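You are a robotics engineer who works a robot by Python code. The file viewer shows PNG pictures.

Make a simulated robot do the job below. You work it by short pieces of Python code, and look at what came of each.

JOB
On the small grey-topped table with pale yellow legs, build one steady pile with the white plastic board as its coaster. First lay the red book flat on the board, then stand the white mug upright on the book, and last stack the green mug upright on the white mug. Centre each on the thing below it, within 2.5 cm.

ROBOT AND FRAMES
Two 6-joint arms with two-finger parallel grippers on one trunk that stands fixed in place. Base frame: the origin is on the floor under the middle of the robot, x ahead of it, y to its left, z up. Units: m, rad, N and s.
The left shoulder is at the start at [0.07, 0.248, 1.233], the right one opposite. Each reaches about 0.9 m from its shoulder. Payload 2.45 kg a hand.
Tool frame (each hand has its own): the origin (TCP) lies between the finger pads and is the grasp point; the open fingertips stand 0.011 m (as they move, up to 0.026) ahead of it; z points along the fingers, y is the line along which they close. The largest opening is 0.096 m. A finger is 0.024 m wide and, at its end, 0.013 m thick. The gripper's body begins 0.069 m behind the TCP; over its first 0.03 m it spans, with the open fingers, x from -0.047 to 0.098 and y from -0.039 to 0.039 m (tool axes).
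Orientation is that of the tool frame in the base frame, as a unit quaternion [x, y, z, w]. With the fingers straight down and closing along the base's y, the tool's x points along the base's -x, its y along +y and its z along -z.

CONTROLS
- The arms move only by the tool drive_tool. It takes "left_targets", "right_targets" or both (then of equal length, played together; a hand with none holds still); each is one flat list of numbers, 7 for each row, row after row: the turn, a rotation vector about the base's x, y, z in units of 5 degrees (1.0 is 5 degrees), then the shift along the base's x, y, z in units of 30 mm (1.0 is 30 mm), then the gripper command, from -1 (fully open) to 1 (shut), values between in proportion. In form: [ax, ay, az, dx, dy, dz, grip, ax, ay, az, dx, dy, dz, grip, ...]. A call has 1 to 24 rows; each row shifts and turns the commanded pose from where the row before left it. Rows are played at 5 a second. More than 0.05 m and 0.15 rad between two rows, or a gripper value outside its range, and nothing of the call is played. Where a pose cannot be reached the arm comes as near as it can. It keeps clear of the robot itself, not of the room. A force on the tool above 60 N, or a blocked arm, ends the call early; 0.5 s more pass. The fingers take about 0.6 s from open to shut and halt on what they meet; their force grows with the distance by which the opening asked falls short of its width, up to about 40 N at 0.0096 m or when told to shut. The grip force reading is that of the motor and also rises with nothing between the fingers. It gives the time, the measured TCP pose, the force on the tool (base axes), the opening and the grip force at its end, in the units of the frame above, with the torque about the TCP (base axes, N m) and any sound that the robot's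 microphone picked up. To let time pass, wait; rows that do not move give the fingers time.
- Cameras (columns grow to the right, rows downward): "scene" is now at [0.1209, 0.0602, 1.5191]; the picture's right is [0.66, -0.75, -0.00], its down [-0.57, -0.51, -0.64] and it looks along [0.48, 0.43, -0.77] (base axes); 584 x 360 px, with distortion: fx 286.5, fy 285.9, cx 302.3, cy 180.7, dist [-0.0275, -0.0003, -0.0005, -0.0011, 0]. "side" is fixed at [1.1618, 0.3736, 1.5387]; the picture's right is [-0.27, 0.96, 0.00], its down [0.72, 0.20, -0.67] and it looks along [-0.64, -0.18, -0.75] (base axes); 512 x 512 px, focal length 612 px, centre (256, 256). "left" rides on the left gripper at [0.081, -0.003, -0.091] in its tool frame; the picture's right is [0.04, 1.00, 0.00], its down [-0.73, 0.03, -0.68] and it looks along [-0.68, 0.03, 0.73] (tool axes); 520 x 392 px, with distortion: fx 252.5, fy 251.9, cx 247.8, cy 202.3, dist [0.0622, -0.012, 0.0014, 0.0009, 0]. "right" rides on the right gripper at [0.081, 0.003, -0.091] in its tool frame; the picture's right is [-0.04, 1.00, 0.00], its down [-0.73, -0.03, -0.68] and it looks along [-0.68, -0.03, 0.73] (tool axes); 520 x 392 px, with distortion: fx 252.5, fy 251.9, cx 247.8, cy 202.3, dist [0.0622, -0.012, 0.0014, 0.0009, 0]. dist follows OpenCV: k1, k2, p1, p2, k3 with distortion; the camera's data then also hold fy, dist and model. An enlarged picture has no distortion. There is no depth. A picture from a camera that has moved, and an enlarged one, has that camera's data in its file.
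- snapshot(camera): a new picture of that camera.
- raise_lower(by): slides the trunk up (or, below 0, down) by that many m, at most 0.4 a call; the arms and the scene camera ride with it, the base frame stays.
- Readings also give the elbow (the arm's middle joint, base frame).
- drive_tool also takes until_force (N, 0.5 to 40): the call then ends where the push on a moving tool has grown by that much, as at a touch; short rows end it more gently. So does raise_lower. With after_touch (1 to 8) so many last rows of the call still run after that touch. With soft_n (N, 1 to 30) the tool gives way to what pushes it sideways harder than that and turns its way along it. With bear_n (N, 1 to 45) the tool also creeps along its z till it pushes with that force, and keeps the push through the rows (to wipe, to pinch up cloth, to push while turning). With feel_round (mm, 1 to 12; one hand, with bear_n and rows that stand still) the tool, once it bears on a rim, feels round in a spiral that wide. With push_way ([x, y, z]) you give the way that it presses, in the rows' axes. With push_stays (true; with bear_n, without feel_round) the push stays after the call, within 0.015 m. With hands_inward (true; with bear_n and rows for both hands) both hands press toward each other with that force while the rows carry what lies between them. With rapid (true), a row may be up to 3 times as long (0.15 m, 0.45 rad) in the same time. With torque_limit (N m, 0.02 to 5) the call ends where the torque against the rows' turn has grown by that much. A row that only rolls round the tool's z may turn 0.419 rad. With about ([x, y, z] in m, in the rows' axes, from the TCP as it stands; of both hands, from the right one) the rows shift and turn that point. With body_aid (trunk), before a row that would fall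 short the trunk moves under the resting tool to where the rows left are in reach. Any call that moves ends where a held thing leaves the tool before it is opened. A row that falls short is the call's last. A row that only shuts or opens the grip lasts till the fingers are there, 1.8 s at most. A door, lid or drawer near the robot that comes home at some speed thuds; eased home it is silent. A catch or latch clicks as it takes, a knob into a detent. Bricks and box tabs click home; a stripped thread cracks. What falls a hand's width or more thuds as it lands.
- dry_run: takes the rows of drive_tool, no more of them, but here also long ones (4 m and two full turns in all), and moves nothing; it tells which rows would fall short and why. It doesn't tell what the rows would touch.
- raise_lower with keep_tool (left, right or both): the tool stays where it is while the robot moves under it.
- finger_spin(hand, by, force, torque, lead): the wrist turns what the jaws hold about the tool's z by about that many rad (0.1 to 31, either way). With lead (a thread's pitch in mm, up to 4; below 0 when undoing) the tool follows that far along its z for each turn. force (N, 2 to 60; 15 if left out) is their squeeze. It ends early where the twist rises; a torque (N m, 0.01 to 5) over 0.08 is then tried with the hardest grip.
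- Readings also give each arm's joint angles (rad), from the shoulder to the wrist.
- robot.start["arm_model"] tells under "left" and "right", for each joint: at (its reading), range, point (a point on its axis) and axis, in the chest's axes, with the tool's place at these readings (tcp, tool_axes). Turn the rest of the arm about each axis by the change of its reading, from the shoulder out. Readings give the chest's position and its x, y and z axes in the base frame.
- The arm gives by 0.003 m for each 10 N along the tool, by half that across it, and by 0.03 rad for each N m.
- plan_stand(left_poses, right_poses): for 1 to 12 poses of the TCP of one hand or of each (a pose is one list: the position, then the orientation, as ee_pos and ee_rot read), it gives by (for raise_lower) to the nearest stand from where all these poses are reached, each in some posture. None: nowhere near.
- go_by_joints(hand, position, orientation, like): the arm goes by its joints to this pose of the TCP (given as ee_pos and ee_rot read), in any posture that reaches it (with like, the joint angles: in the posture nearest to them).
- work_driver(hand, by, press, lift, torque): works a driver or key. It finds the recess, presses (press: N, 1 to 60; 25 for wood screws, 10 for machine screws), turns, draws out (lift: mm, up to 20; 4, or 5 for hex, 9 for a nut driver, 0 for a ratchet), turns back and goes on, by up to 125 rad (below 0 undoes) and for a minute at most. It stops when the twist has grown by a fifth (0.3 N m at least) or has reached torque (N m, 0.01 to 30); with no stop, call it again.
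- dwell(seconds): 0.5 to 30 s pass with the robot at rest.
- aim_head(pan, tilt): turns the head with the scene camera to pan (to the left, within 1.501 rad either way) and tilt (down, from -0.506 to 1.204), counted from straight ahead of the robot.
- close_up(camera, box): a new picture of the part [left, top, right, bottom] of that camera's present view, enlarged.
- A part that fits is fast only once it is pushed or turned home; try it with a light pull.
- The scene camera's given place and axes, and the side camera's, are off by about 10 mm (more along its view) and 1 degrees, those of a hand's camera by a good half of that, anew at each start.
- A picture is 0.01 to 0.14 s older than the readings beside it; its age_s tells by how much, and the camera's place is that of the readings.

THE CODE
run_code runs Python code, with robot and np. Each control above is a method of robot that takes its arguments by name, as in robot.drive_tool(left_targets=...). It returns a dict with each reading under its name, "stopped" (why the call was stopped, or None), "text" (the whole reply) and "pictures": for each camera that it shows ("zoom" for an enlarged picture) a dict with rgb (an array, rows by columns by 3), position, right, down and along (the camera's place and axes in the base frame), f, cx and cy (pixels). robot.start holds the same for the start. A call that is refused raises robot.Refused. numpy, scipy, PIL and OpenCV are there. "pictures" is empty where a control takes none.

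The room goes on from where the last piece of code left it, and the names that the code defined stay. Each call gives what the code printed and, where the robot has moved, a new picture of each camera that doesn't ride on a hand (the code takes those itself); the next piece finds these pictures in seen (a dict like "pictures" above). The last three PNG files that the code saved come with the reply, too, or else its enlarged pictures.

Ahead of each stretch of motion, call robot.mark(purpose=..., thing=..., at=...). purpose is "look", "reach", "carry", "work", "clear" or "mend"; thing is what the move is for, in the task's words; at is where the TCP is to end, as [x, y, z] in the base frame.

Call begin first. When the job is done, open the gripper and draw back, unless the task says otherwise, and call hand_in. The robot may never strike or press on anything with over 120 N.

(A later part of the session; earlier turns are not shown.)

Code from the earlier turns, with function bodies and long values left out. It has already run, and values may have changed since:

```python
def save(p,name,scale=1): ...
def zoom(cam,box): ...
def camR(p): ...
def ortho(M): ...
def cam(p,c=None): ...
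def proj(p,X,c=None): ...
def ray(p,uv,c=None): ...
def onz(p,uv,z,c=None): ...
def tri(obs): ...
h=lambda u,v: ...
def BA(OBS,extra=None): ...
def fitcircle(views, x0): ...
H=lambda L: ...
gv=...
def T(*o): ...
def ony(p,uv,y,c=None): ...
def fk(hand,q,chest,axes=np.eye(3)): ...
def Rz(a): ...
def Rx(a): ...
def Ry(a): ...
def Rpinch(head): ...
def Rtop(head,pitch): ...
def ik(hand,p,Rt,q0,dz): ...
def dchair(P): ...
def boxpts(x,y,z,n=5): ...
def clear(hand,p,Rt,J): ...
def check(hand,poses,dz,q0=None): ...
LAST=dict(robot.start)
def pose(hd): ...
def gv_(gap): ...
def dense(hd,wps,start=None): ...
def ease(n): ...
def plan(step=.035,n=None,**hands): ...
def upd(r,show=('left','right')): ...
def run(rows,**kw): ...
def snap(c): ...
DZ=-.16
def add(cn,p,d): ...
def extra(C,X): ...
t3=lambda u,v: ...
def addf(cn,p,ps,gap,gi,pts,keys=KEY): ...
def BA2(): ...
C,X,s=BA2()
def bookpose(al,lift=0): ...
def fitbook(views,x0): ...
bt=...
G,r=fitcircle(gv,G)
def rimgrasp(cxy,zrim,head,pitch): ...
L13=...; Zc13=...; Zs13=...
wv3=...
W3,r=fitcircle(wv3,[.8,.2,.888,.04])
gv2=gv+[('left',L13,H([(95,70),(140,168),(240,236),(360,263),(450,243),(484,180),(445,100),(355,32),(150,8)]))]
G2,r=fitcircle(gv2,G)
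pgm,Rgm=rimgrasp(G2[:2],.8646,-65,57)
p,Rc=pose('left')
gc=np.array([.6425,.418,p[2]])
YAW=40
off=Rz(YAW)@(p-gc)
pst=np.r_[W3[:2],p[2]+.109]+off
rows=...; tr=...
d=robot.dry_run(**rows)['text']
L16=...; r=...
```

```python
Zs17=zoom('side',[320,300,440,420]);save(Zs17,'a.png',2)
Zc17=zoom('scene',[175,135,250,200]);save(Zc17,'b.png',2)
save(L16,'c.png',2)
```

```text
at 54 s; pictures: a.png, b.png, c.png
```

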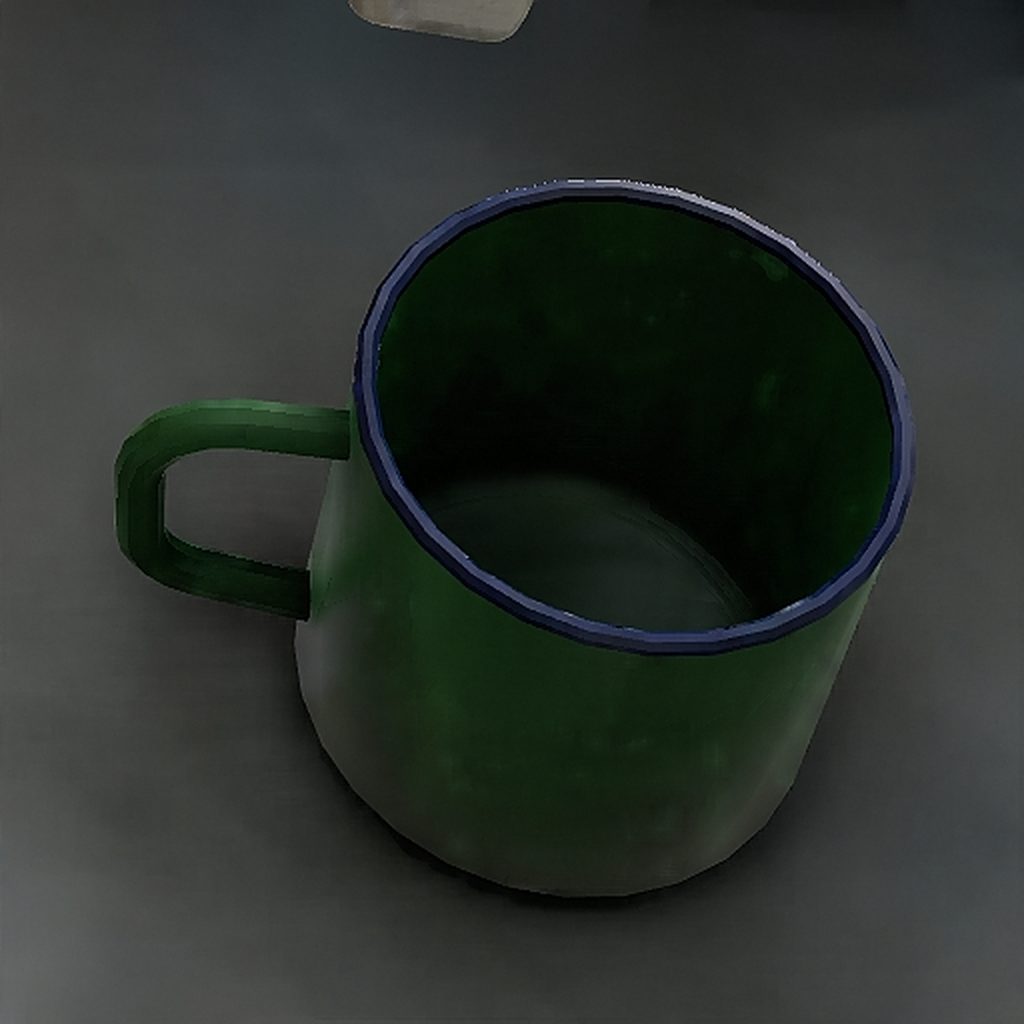

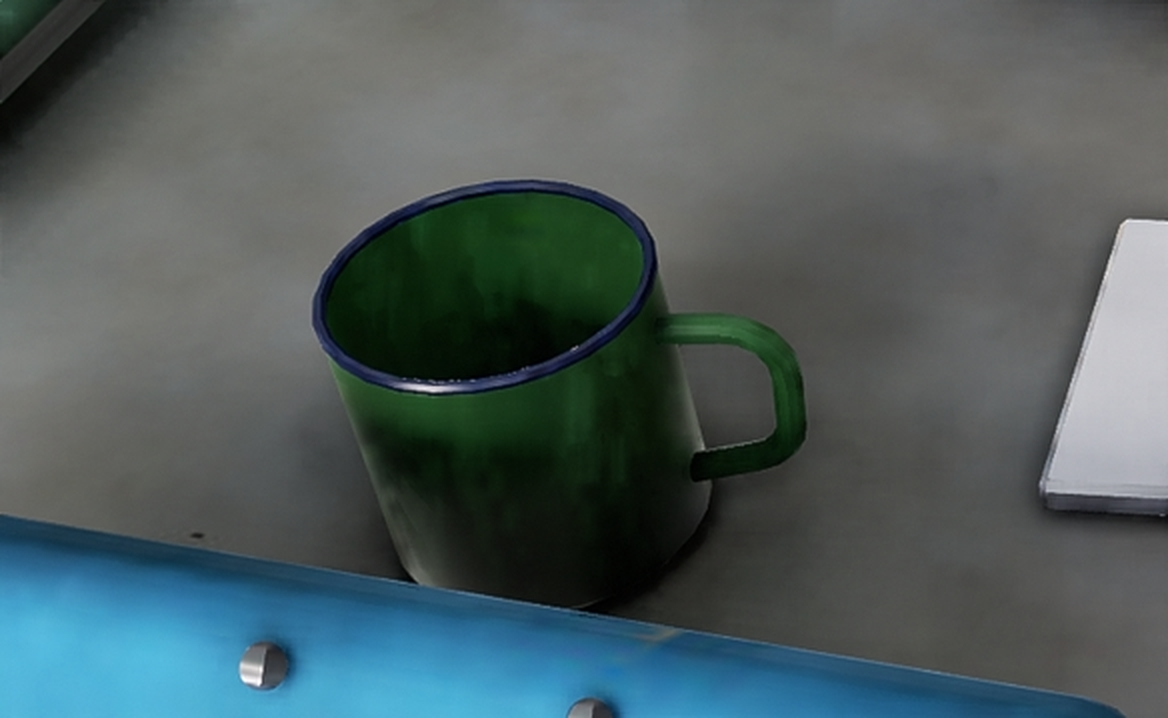

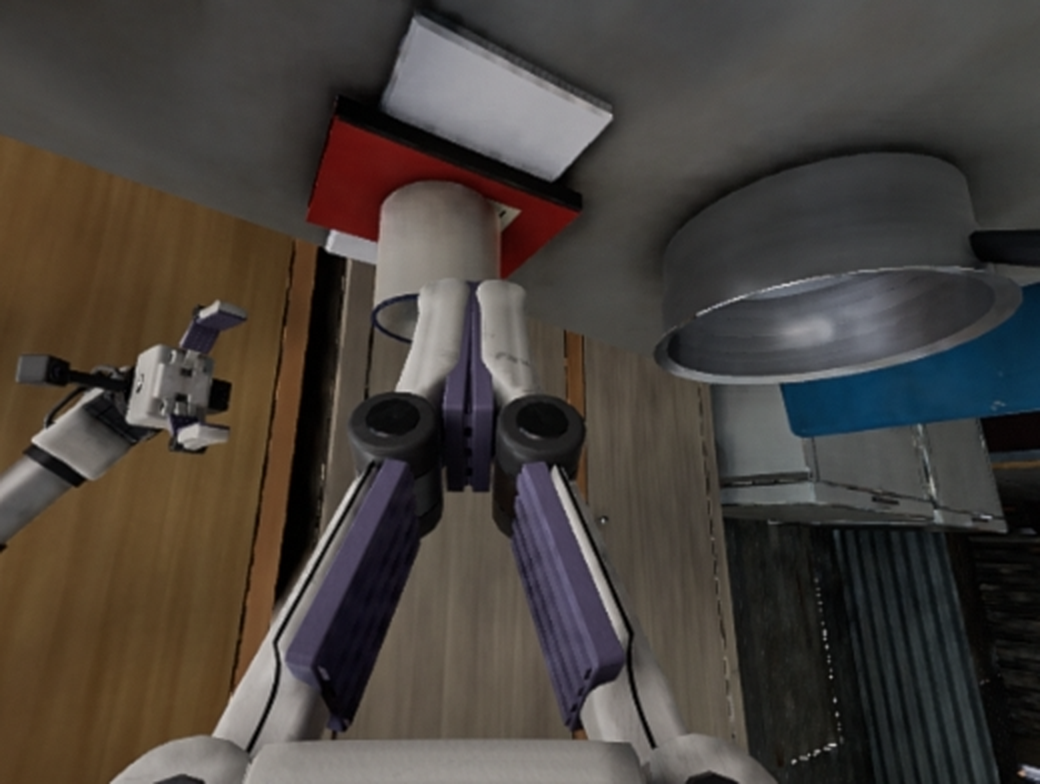

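```python
gv3=[('side',Zs17,H([(600,188),(366,380),(680,644),(904,450),(450,228),(810,270),(450,560),(850,583)])),
     ('scene',Zc17,H([(520,186),(320,310),(440,387),(648,260),(380,228),(610,204),(350,366),(590,347)]))]
G3,r=fitcircle(gv3,[.7,.43,.863,.04]);print(G3,r.round(1))
print('handle',onz(Zs17,h(220,420),.852,C['side'])-G3[:3])
Rg3=Rtop(-52,58); pg3=np.r_[G3[:2],.8646-.022]+.004*Rg3[:,2]
rows,tr=plan(n=6,left=[(pg3+[0,0,.055],Rg3,.096)])
check('left',tr['left'][::3]+[('g',pg3,Rg3),('st',np.r_[W3[:2],pg3[2]+.125],Rz(7)@Rg3)],DZ,LAST['left_joint angles'])
robot.mark(purpose='mend',thing='green mug',at=list(pg3))
r=run(rows)
L18=snap('left');save(L18,'a.png',2)
```

```text
[0.6955 0.4342 0.8619 0.0409] [ 0.4 -0.1 -0.   0.1  0.3 -0.1  0.4  0.4  0.1 -0.4 -0.5 -0.6 -0.3 -0.   0.2  0.1]
handle [ 0.0122 -0.0609 -0.0099]
0 err 0.000 [ 2.26  0.44  1.07  0.33 -1.03 -1.5 ] elb [0.36 0.41 1.26] wr [0.64 0.49 1.17] {'body': 0.095, 'wrist': 0.166, 'fore': 0.207, 'bodyz': 0.211, 'wristz': 0.268}
3 err 0.000 [ 2.21  0.49  1.11  0.34 -0.95 -1.55] elb [0.36 0.43 1.24] wr [0.64 0.5  1.12] {'body': 0.054, 'wrist': 0.122, 'fore': 0.163, 'bodyz': 0.163, 'wristz': 0.219}
6 err 0.000 [ 2.13  0.52  1.12  0.37 -0.87 -1.6 ] elb [0.37 0.44 1.22] wr [0.63 0.52 1.07] {'body': 0.028, 'wrist': 0.083, 'fore': 0.119, 'bodyz': 0.115, 'wristz': 0.171}
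g err 0.000 [ 2.03  0.52  1.1   0.46 -0.82 -1.7 ] elb [0.38 0.44 1.19] wr [0.63 0.52 1.01] {'body': 0.027, 'wrist': 0.056, 'fore': 0.073, 'bodyz': 0.06, 'wristz': 0.116}
st err 0.000 [ 2.06  0.05  0.84  0.5  -0.89 -1.09] elb [0.42 0.27 1.22] wr [0.72 0.28 1.14] {'body': 0.141, 'wrist': 0.204, 'fore': 0.198, 'bodyz': 0.185, 'wristz': 0.241}
t 55.8 stopped None
left [('ee_pos', [0.696, 0.4333, 0.8944]), ('ee_rot', [0.42, 0.865, -0.121, 0.248]), ('force', [-0.2, 0.0, 0.1]), ('ft_torque', [0.0, 0.02, 0.01]), ('finger_gap', 0.0961), ('finger_force', 0.0), ('joint angles', [2.143, 0.527, 0.0, 1.129, 0.36, -0.864, -1.6])]
  | left joints allow a turn about the tool's z of: [1.396, -4.538]
  | trunk travel left (down, up): [-0.558, 0.282]
  | chest position: [0.0057, 0.0022, 1.0721]
at 56 s; pictures: scene, side, a.png
```

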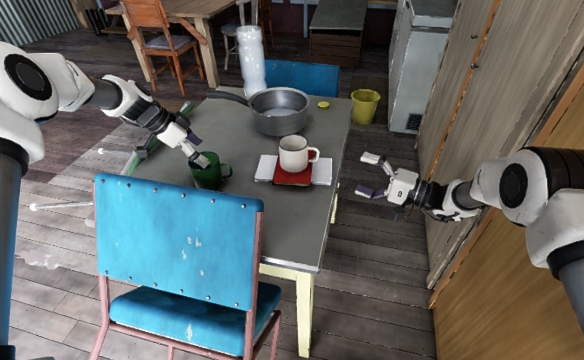

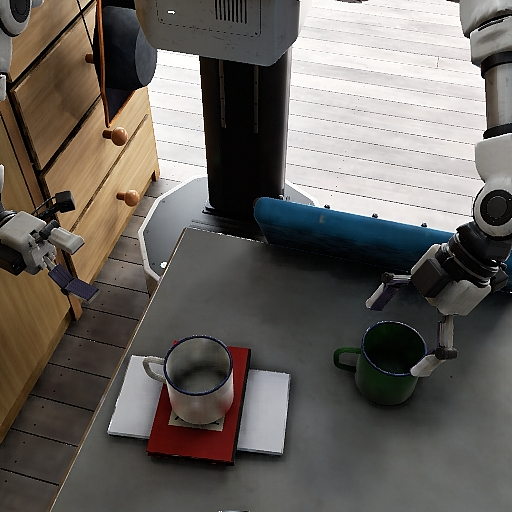

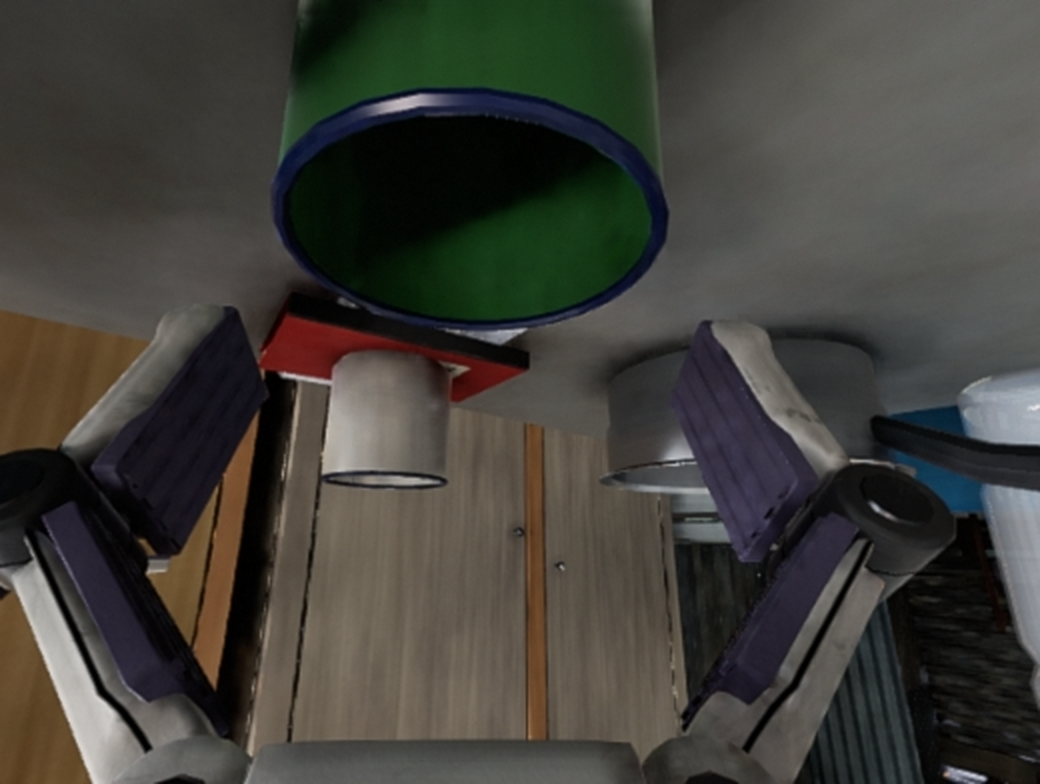

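```python
rows,tr=plan(n=6,left=[(pg3,Rg3,.096)])
r=run(rows)
L19=snap('left');save(L19,'a.png',2)
if r['stopped'] is None and np.linalg.norm(LAST['left_force'])<3:
    r=run({'left_targets':[0,0,0,0,0,0,gv_(.085)]+[0,0,0,0,0,0,gv_(.072)]*2})
    L20=snap('left');save(L20,'b.png',2); PL20=pose('left')
    if .078<LAST['left_finger_gap']<.09:
        p,Rc=PL20
        rows,tr=plan(n=4,left=[(p+[0,0,.02],Rc,None)])
        r=run(rows)
        L21=snap('left');save(L21,'c.png',2)
```

```text
t 57.4 stopped None
left [('ee_pos', [0.696, 0.4326, 0.8397]), ('ee_rot', [0.419, 0.865, -0.121, 0.246]), ('force', [-0.3, 0.1, -0.6]), ('ft_torque', [-0.02, 0.01, -0.01]), ('finger_gap', 0.0961), ('finger_force', 0.0), ('joint angles', [2.032, 0.518, 0.0, 1.107, 0.456, -0.815, -1.696])]
  | left joints allow a turn about the tool's z of: [1.222, -4.712]
  | trunk travel left (down, up): [-0.558, 0.282]
  | chest position: [0.0059, 0.0023, 1.0721]
t 58.6 stopped None
left [('ee_pos', [0.6963, 0.4317, 0.8402]), ('ee_rot', [0.424, 0.863, -0.12, 0.248]), ('force', [2.0, -0.2, 1.6]), ('ft_torque', [0.01, 0.05, -0.02]), ('finger_gap', 0.0821), ('finger_force', 36.4), ('joint angles', [2.032, 0.518, 0.0, 1.105, 0.459, -0.819, -1.709])]
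  | left joints allow a turn about the tool's z of: [1.222, -4.712]
  | trunk travel left (down, up): [-0.558, 0.282]
  | chest position: [0.0057, 0.0022, 1.0721]
t 59.8 stopped None
left [('ee_pos', [0.6967, 0.4309, 0.8601]), ('ee_rot', [0.425, 0.862, -0.12, 0.249]), ('force', [-0.3, -0.2, -0.8]), ('ft_torque', [0.0, 0.01, 0.01]), ('finger_gap', 0.0821), ('finger_force', 36.6), ('joint angles', [2.075, 0.52, 0.0, 1.119, 0.424, -0.829, -1.676])]
  | left joints allow a turn about the tool's z of: [1.222, -4.538]
  | trunk travel left (down, up): [-0.558, 0.282]
  | chest position: [0.0058, 0.0023, 1.0721]
at 60 s; pictures: scene, side, a.png, b.png, c.png
```

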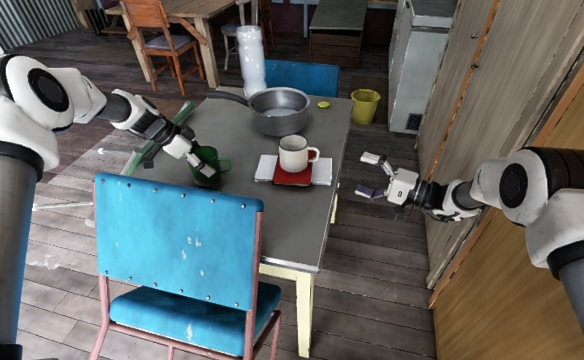

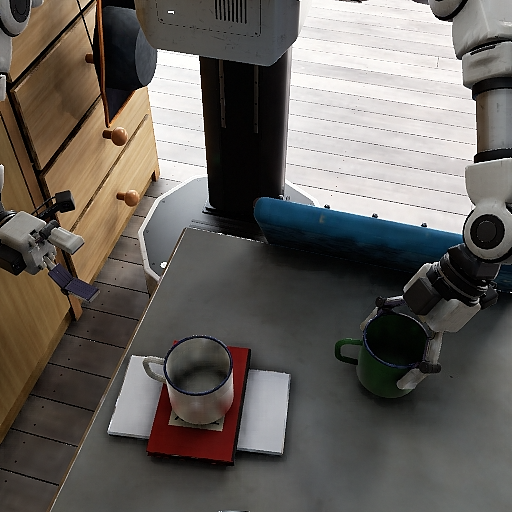

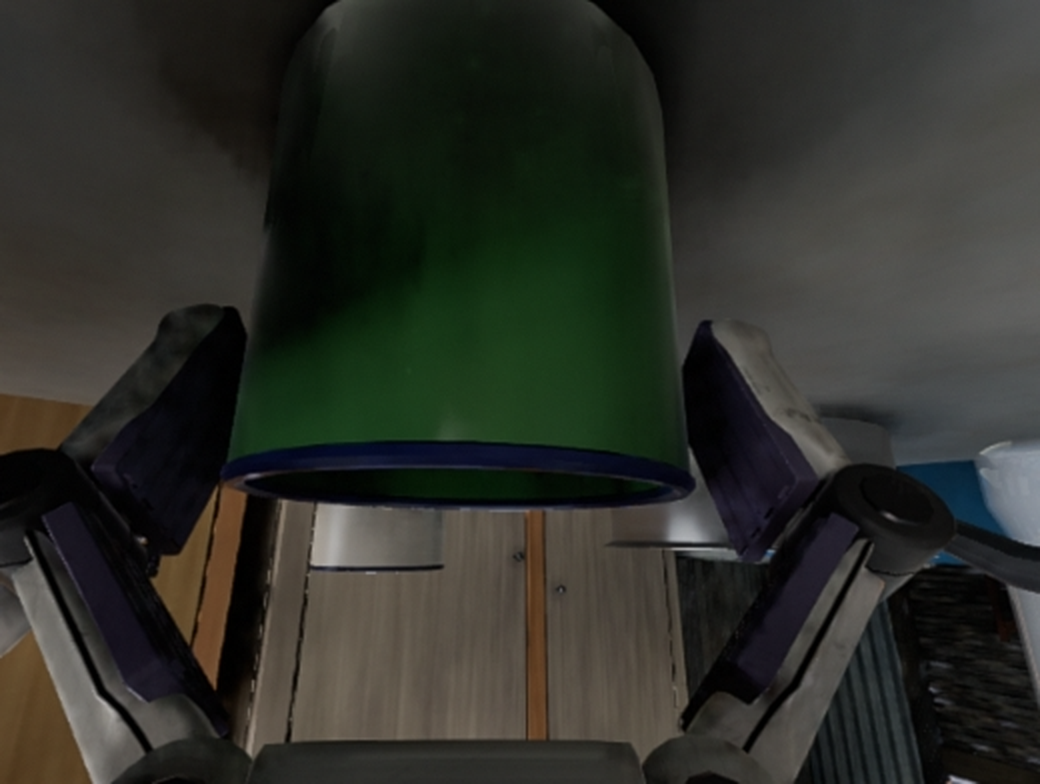

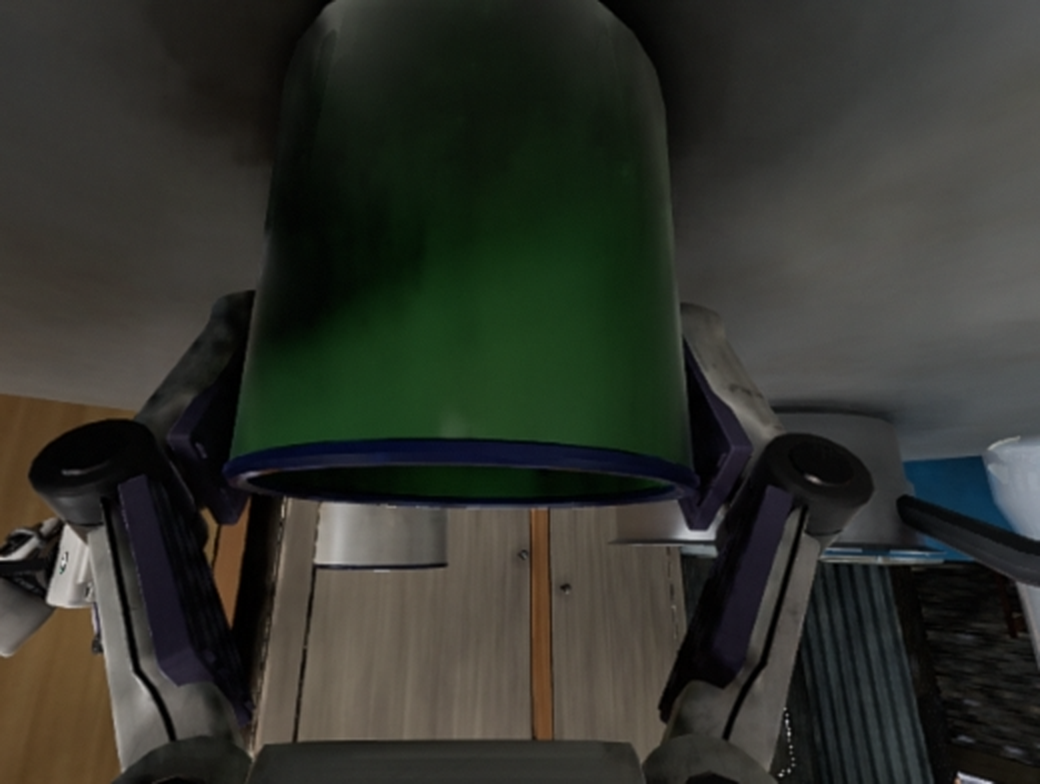

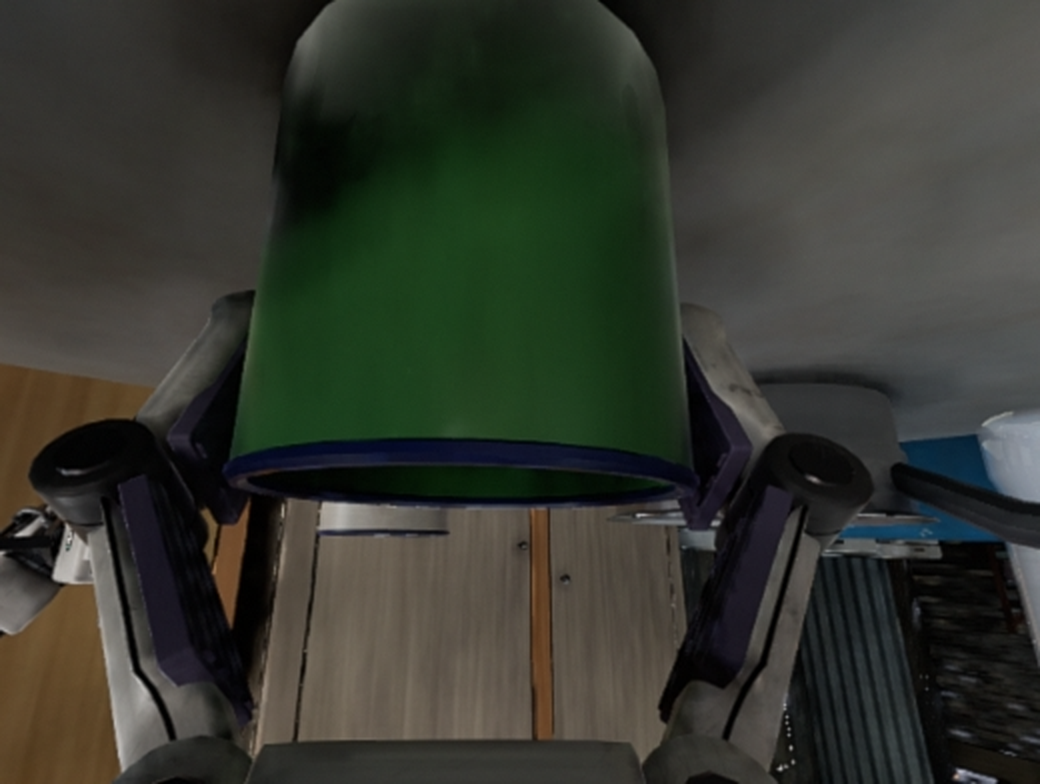

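```python
p,Rc=pose('left'); p0,_=PL20
YAW=5
off=Rz(YAW)@(p0-np.r_[G3[:2]+[0,-.0005],p0[2]]); pst=np.r_[W3[:2],p0[2]+.109]+off
robot.mark(purpose='carry',thing='green mug',at=list(pst))
rows,tr=plan(step=.024,left=[(p+[.012,-.025,.06],Rc,.07),(p+[.042,-.09,.115],Rz(2)@Rc,.07),(pst+[-.016,.035,.028],Rz(YAW)@Rc,.07),(pst+[0,0,.012],Rz(YAW)@Rc,.07)])
d=robot.dry_run(**rows)['text'];print(d)
if d.startswith('every'):
    r=run(rows)
    L22=snap('left')
    R22=zoom('right',[180,10,380,190]);save(R22,'a.png',2)
    Zs22=zoom('side',[115,270,275,430]);save(Zs22,'b.png',2)
    Zc22=zoom('scene',[255,100,335,185]);save(Zc22,'c.png',2)
```

```text
every row is in reach
t 63.9 stopped None
left [('ee_pos', [0.8036, 0.2008, 0.961]), ('ee_rot', [0.387, 0.88, -0.109, 0.253]), ('force', [-0.3, 0.9, -2.0]), ('ft_torque', [0.0, 0.02, -0.03]), ('finger_gap', 0.0821), ('finger_force', 37.2), ('joint angles', [2.037, 0.052, 0.0, 0.805, 0.504, -0.913, -1.127])]
  | left joints allow a turn about the tool's z of: [1.745, -4.014]
  | trunk travel left (down, up): [-0.558, 0.282]
  | chest position: [0.0052, 0.0004, 1.0731]
at 64 s; pictures: scene, side, a.png, b.png, c.png
```

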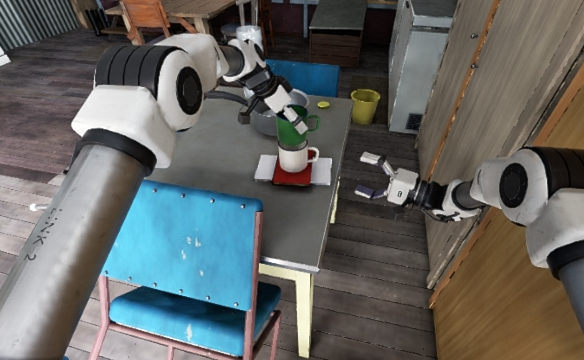

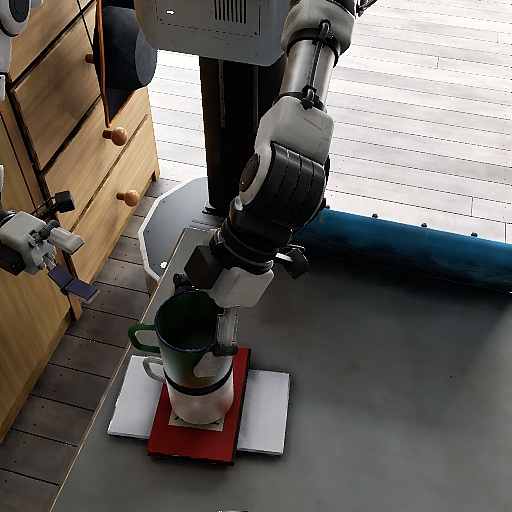

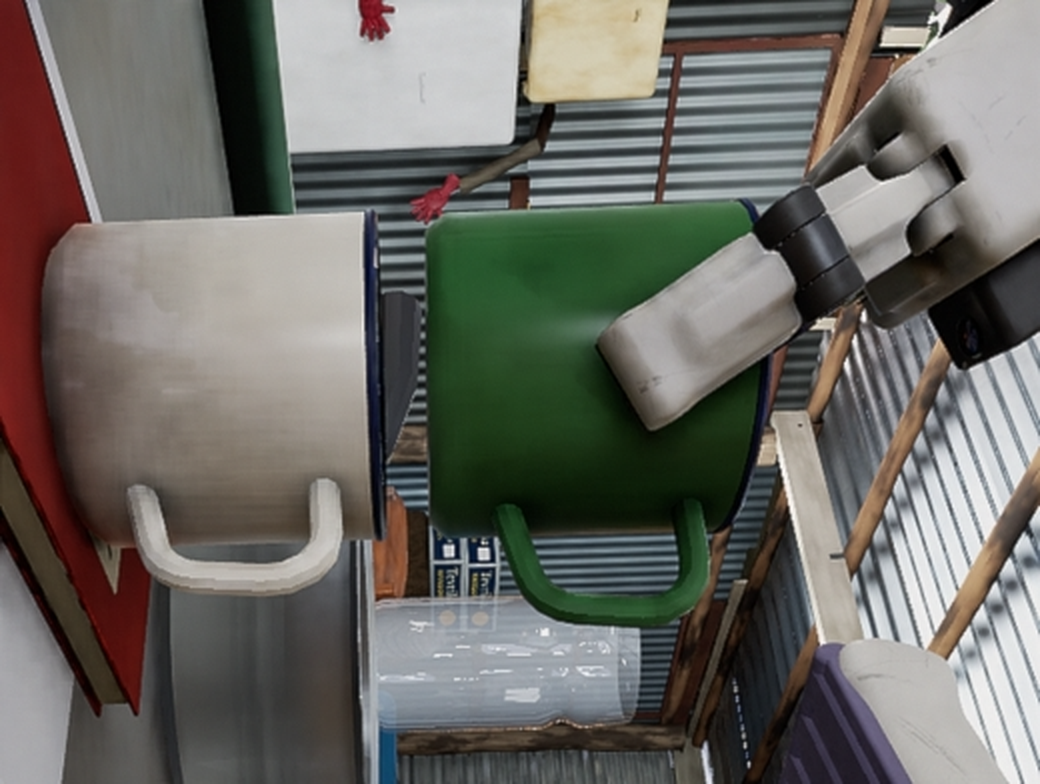

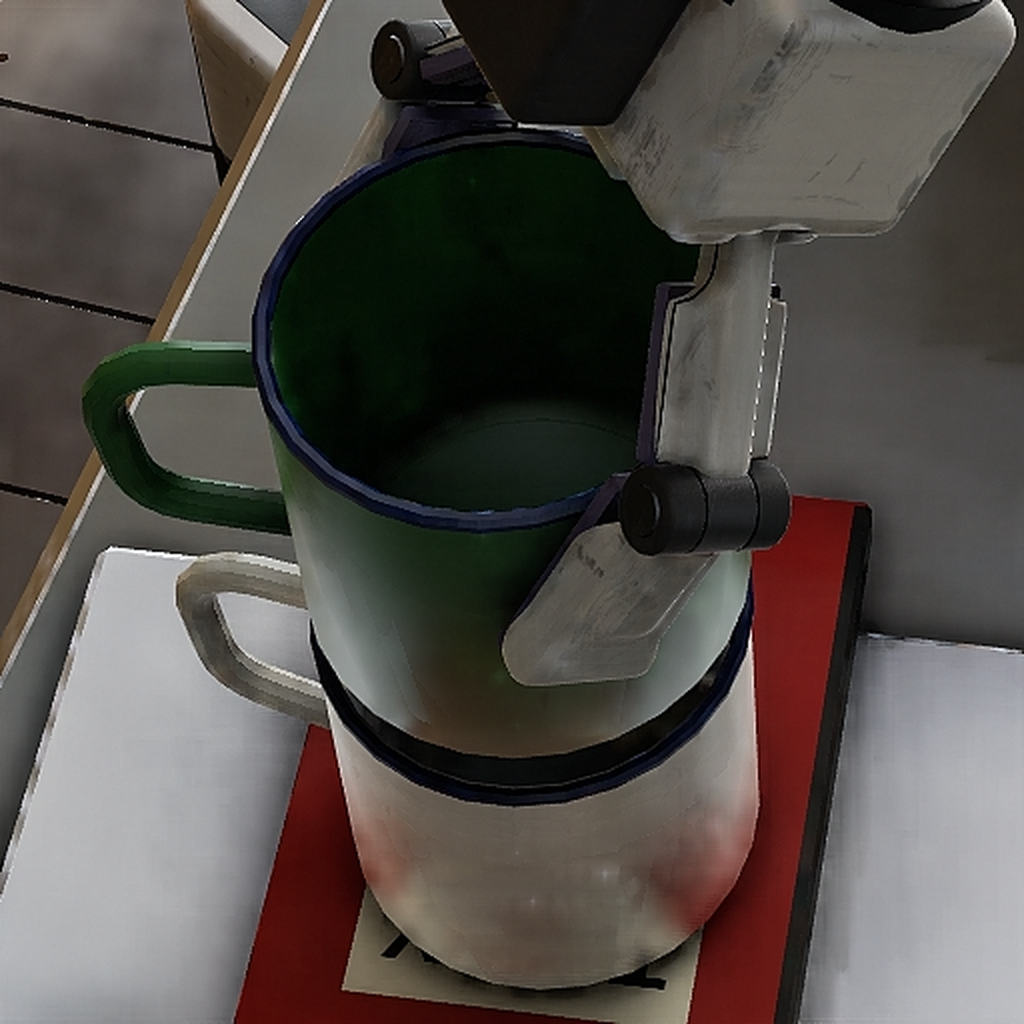

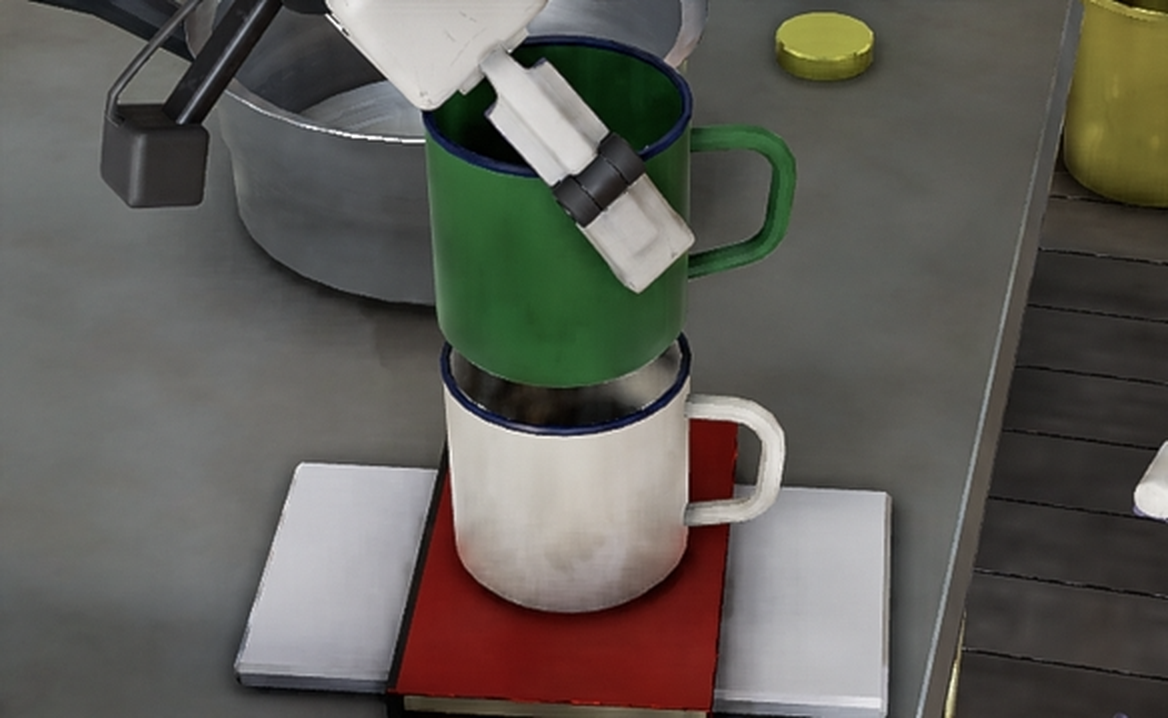

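```python
def lat(cn,p,uvs):
    o=[];ns=[]
    for uv in uvs:
        t,v=ray(p,h(*uv),C[cn]); d=v[:2]/np.linalg.norm(v[:2]); n=np.array([-d[1],d[0]]); o.append((t[:2]-W3[:2])@n); ns.append(n)
    n=np.mean(ns,0); return np.mean(o),abs(o[0]-o[1]),n/np.linalg.norm(n)
A=[];b=[];b2=[]
for cn,p,w,g,gt in [('right',R22,[(350,213),(355,539)],[(465,212),(465,535)],[(735,200),(720,529)]),
                 ('scene',Zc22,[(446,420),(690,450)],[(437,300),(685,300)],[(427,150),(689,180)]),
                 ('side',Zs22,[(336,760),(756,720)],[(309,610),(750,580)],None)]:
    lw=lat(cn,p,w);lg=lat(cn,p,g);print(cn,lw,lg,lat(cn,p,gt) if gt else '');A.append(lw[2]);b.append(lg[0]-lw[0])
e=np.linalg.lstsq(np.array(A),np.array(b),rcond=None)[0];print(e,np.array(A)@e-b)
Z=zoom('right',[225,45,305,145]);save(Z,'a.png',2);save(L22,'b.png',2)
```

```text
right (np.float64(0.00018942383510119065), np.float64(0.08373506413302341), array([-0.8099,  0.5866])) (np.float64(-6.406594475346153e-05), np.float64(0.08277113583340442), array([-0.8094,  0.5872])) (np.float64(-1.480021100580195e-05), np.float64(0.08363273550803468), array([-0.8095,  0.5871]))
scene (np.float64(6.0615674217764925e-05), np.float64(0.08452996622741635), array([-0.2643,  0.9645])) (np.float64(0.0011621038028464085), np.float64(0.08235334891034243), array([-0.2658,  0.964 ])) (np.float64(0.0004945172272239687), np.float64(0.08293534605046876), array([-0.2649,  0.9643]))
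side (np.float64(0.00022075433758782584), np.float64(0.08444754663929266), array([ 0.4182, -0.9083])) (np.float64(-0.00012109388728414466), np.float64(0.08372455589072987), array([ 0.4175, -0.9087])) 
[0.0013 0.0013] [-0.0001 -0.0002 -0.0003]
at 64 s; pictures: a.png, b.png
```

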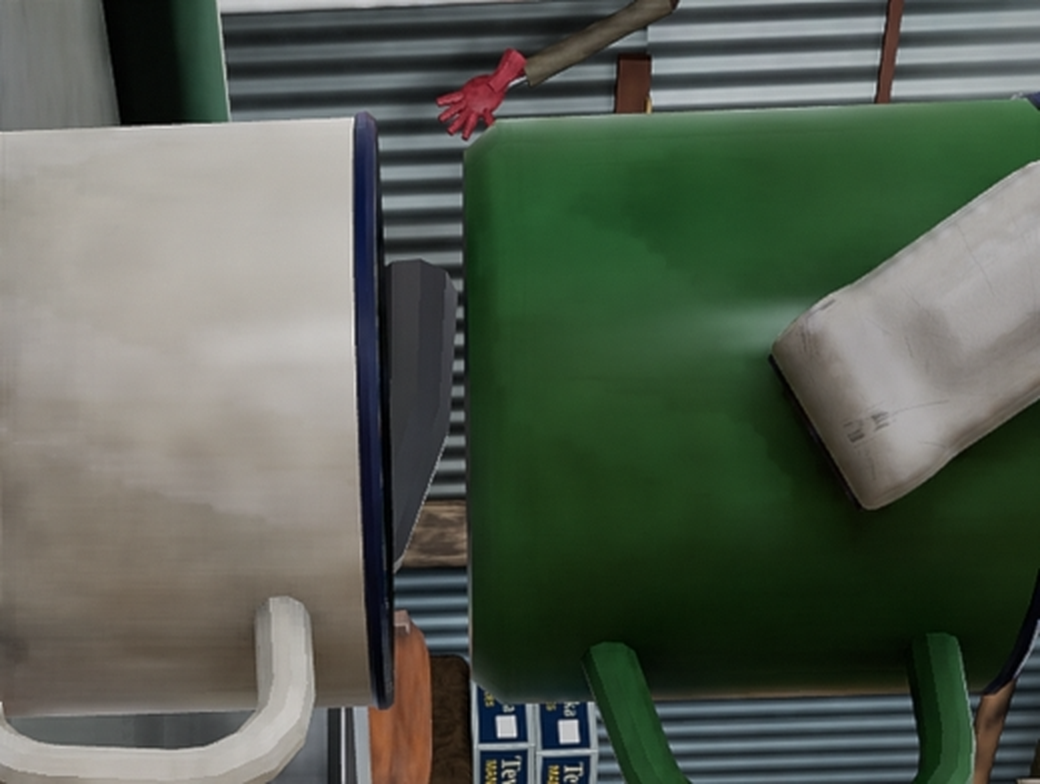

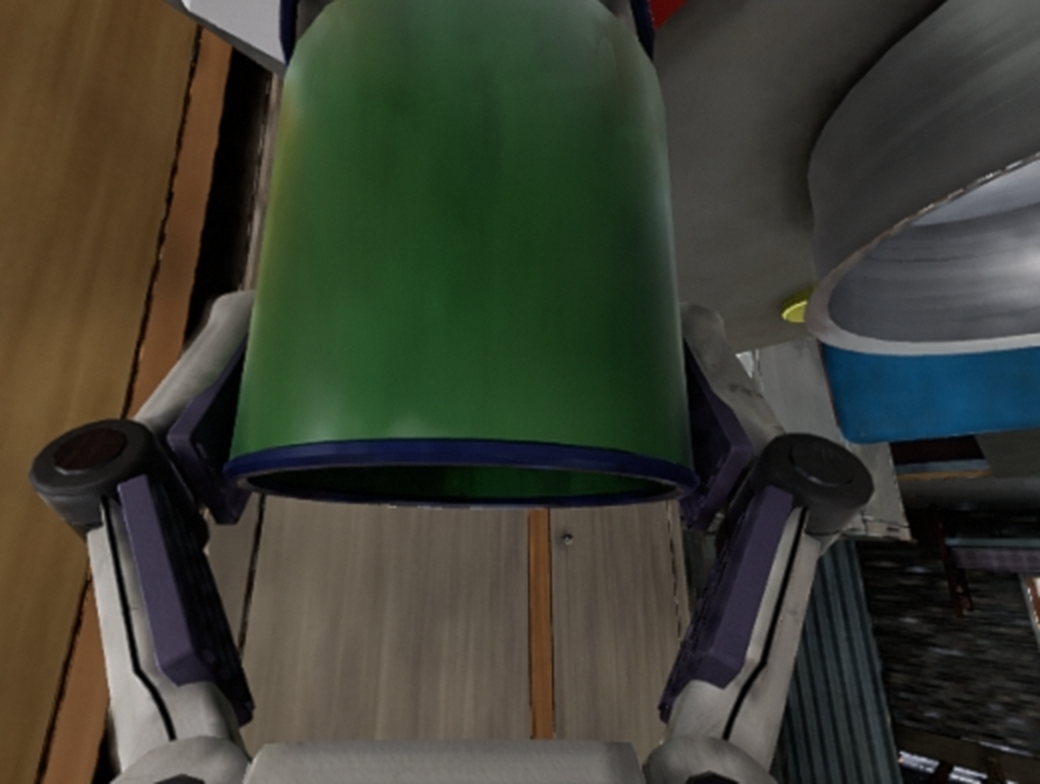

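```python
p,Rc=pose('left'); want=p[:2]-[.0012,.0012]; g=gv_(.07)
r=run({'left_targets':[0,0,0,-.0006/.03,-.0006/.03,-.004/.03,g]*2})
p,Rc=pose('left'); e=np.clip(want-p[:2],-.002,.002)*.7; print('left to go',want-p[:2],p[2])
r=run({'left_targets':[0,0,0,float(e[0]/.03),float(e[1]/.03),-.001/.03,g]+[0,0,0,0,0,-.0015/.03,g]*6},until_force=3)
print(want-pose('left')[0][:2])
Z=zoom('right',[225,45,305,145]);save(Z,'a.png',2)
Zc23=zoom('scene',[255,100,335,185]);save(Zc23,'b.png',2)
```

```text
t 64.6 stopped None
left [('ee_pos', [0.8017, 0.1989, 0.9515]), ('ee_rot', [0.387, 0.88, -0.11, 0.252]), ('force', [-0.5, -0.2, -1.6]), ('ft_torque', [0.03, -0.02, 0.01]), ('finger_gap', 0.0821), ('finger_force', 36.3), ('joint angles', [2.039, 0.049, 0.0, 0.836, 0.517, -0.887, -1.143])]
  | left joints allow a turn about the tool's z of: [1.745, -4.014]
  | trunk travel left (down, up): [-0.558, 0.282]
  | chest position: [0.0053, 0.0005, 1.0731]
left to go [0.0007 0.0007] 0.9515
t 66.4 stopped stopped in row 7 (left hand): the force on the tool changed by as much as was asked; the commanded pose now lies on the row's line, as far along as the tool got
left [('ee_pos', [0.802, 0.2003, 0.9473]), ('ee_rot', [0.387, 0.88, -0.109, 0.252]), ('force', [-0.4, -0.7, 0.6]), ('ft_torque', [-0.08, 0.02, 0.02]), ('finger_gap', 0.0821), ('finger_force', 36.6), ('joint angles', [2.03, 0.051, 0.0, 0.833, 0.522, -0.881, -1.148])]
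  | left joints allow a turn about the tool's z of: [1.745, -4.014]
  | trunk travel left (down, up): [-0.558, 0.282]
  | chest position: [0.0049, 0.0004, 1.0731]
  | stopped in row 7 (left hand): the force on the tool changed by as much as was asked; the commanded pose now lies on the row's line, as far along as the tool got
[ 0.0004 -0.0007]
at 66 s; pictures: scene, side, a.png, b.png
```

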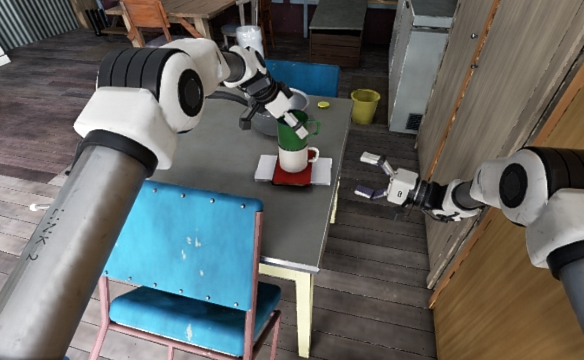

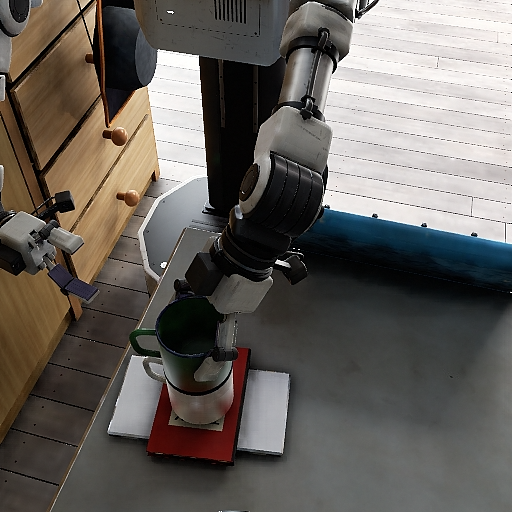

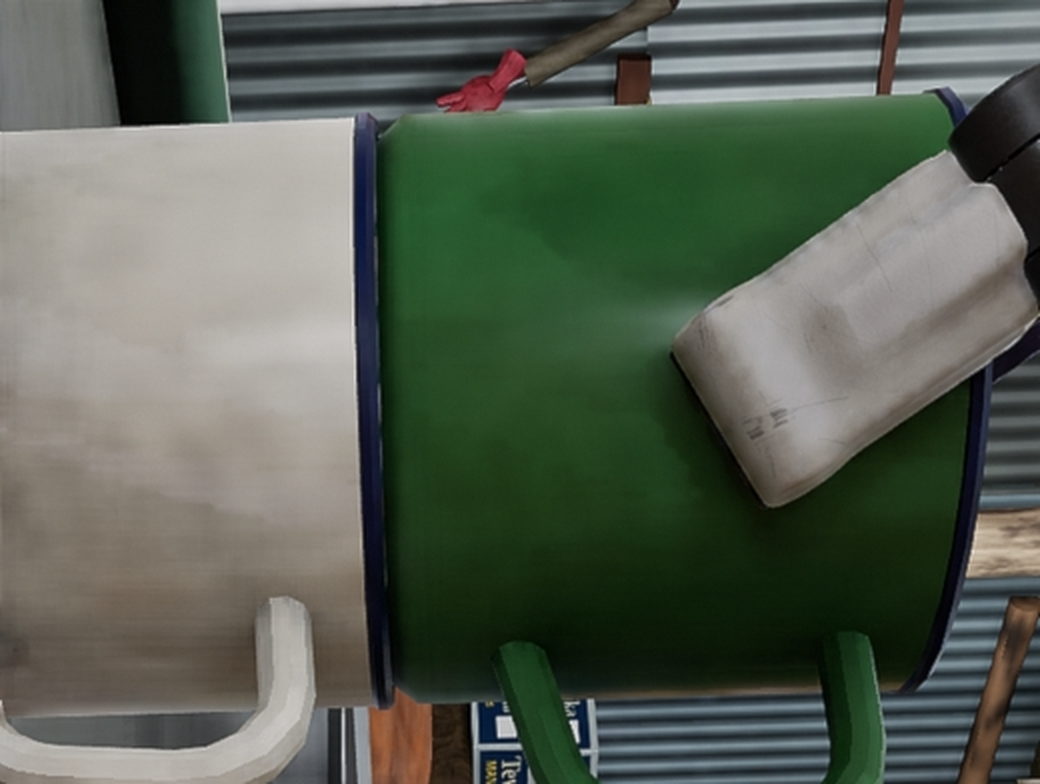

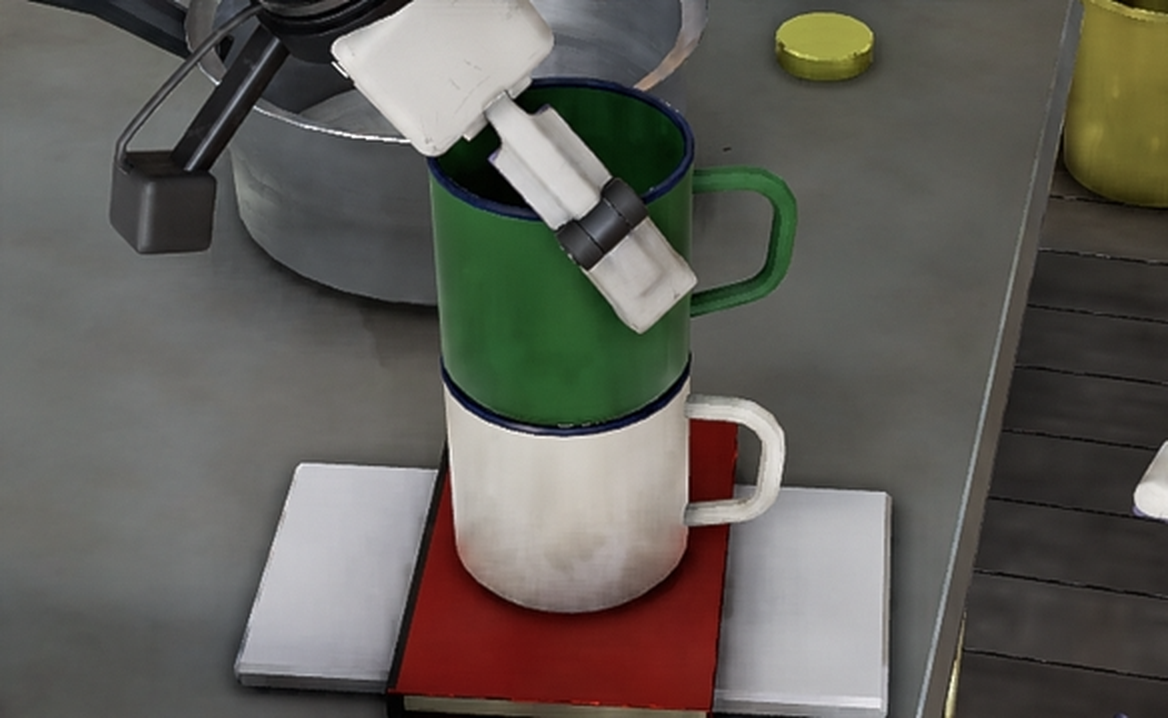

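```python
p,Rc=pose('left'); away=p-.10*Rc[:,2]+[-.015,.02,.02]
robot.mark(purpose='clear',thing='green mug',at=list(away))
r=run({'left_targets':[0,0,0,0,0,0,gv_(.079)]+[0,0,0,0,0,0,gv_(.087)]+[0,0,0,0,0,0,-1.]})
Z=zoom('right',[180,10,380,190]);save(Z,'a.png',2)
L24=snap('left');save(L24,'b.png',2)
```

```text
t 67.4 stopped None
left [('ee_pos', [0.8004, 0.1997, 0.948]), ('ee_rot', [0.385, 0.881, -0.111, 0.251]), ('force', [0.3, 1.0, -0.2]), ('ft_torque', [0.03, 0.03, 0.01]), ('finger_gap', 0.0962), ('finger_force', 0.1), ('joint angles', [2.028, 0.052, 0.0, 0.831, 0.52, -0.887, -1.147])]
  | left joints allow a turn about the tool's z of: [1.745, -4.014]
  | trunk travel left (down, up): [-0.558, 0.282]
  | chest position: [0.005, 0.0004, 1.0731]
at 67 s; pictures: scene, side, a.png, b.png
```

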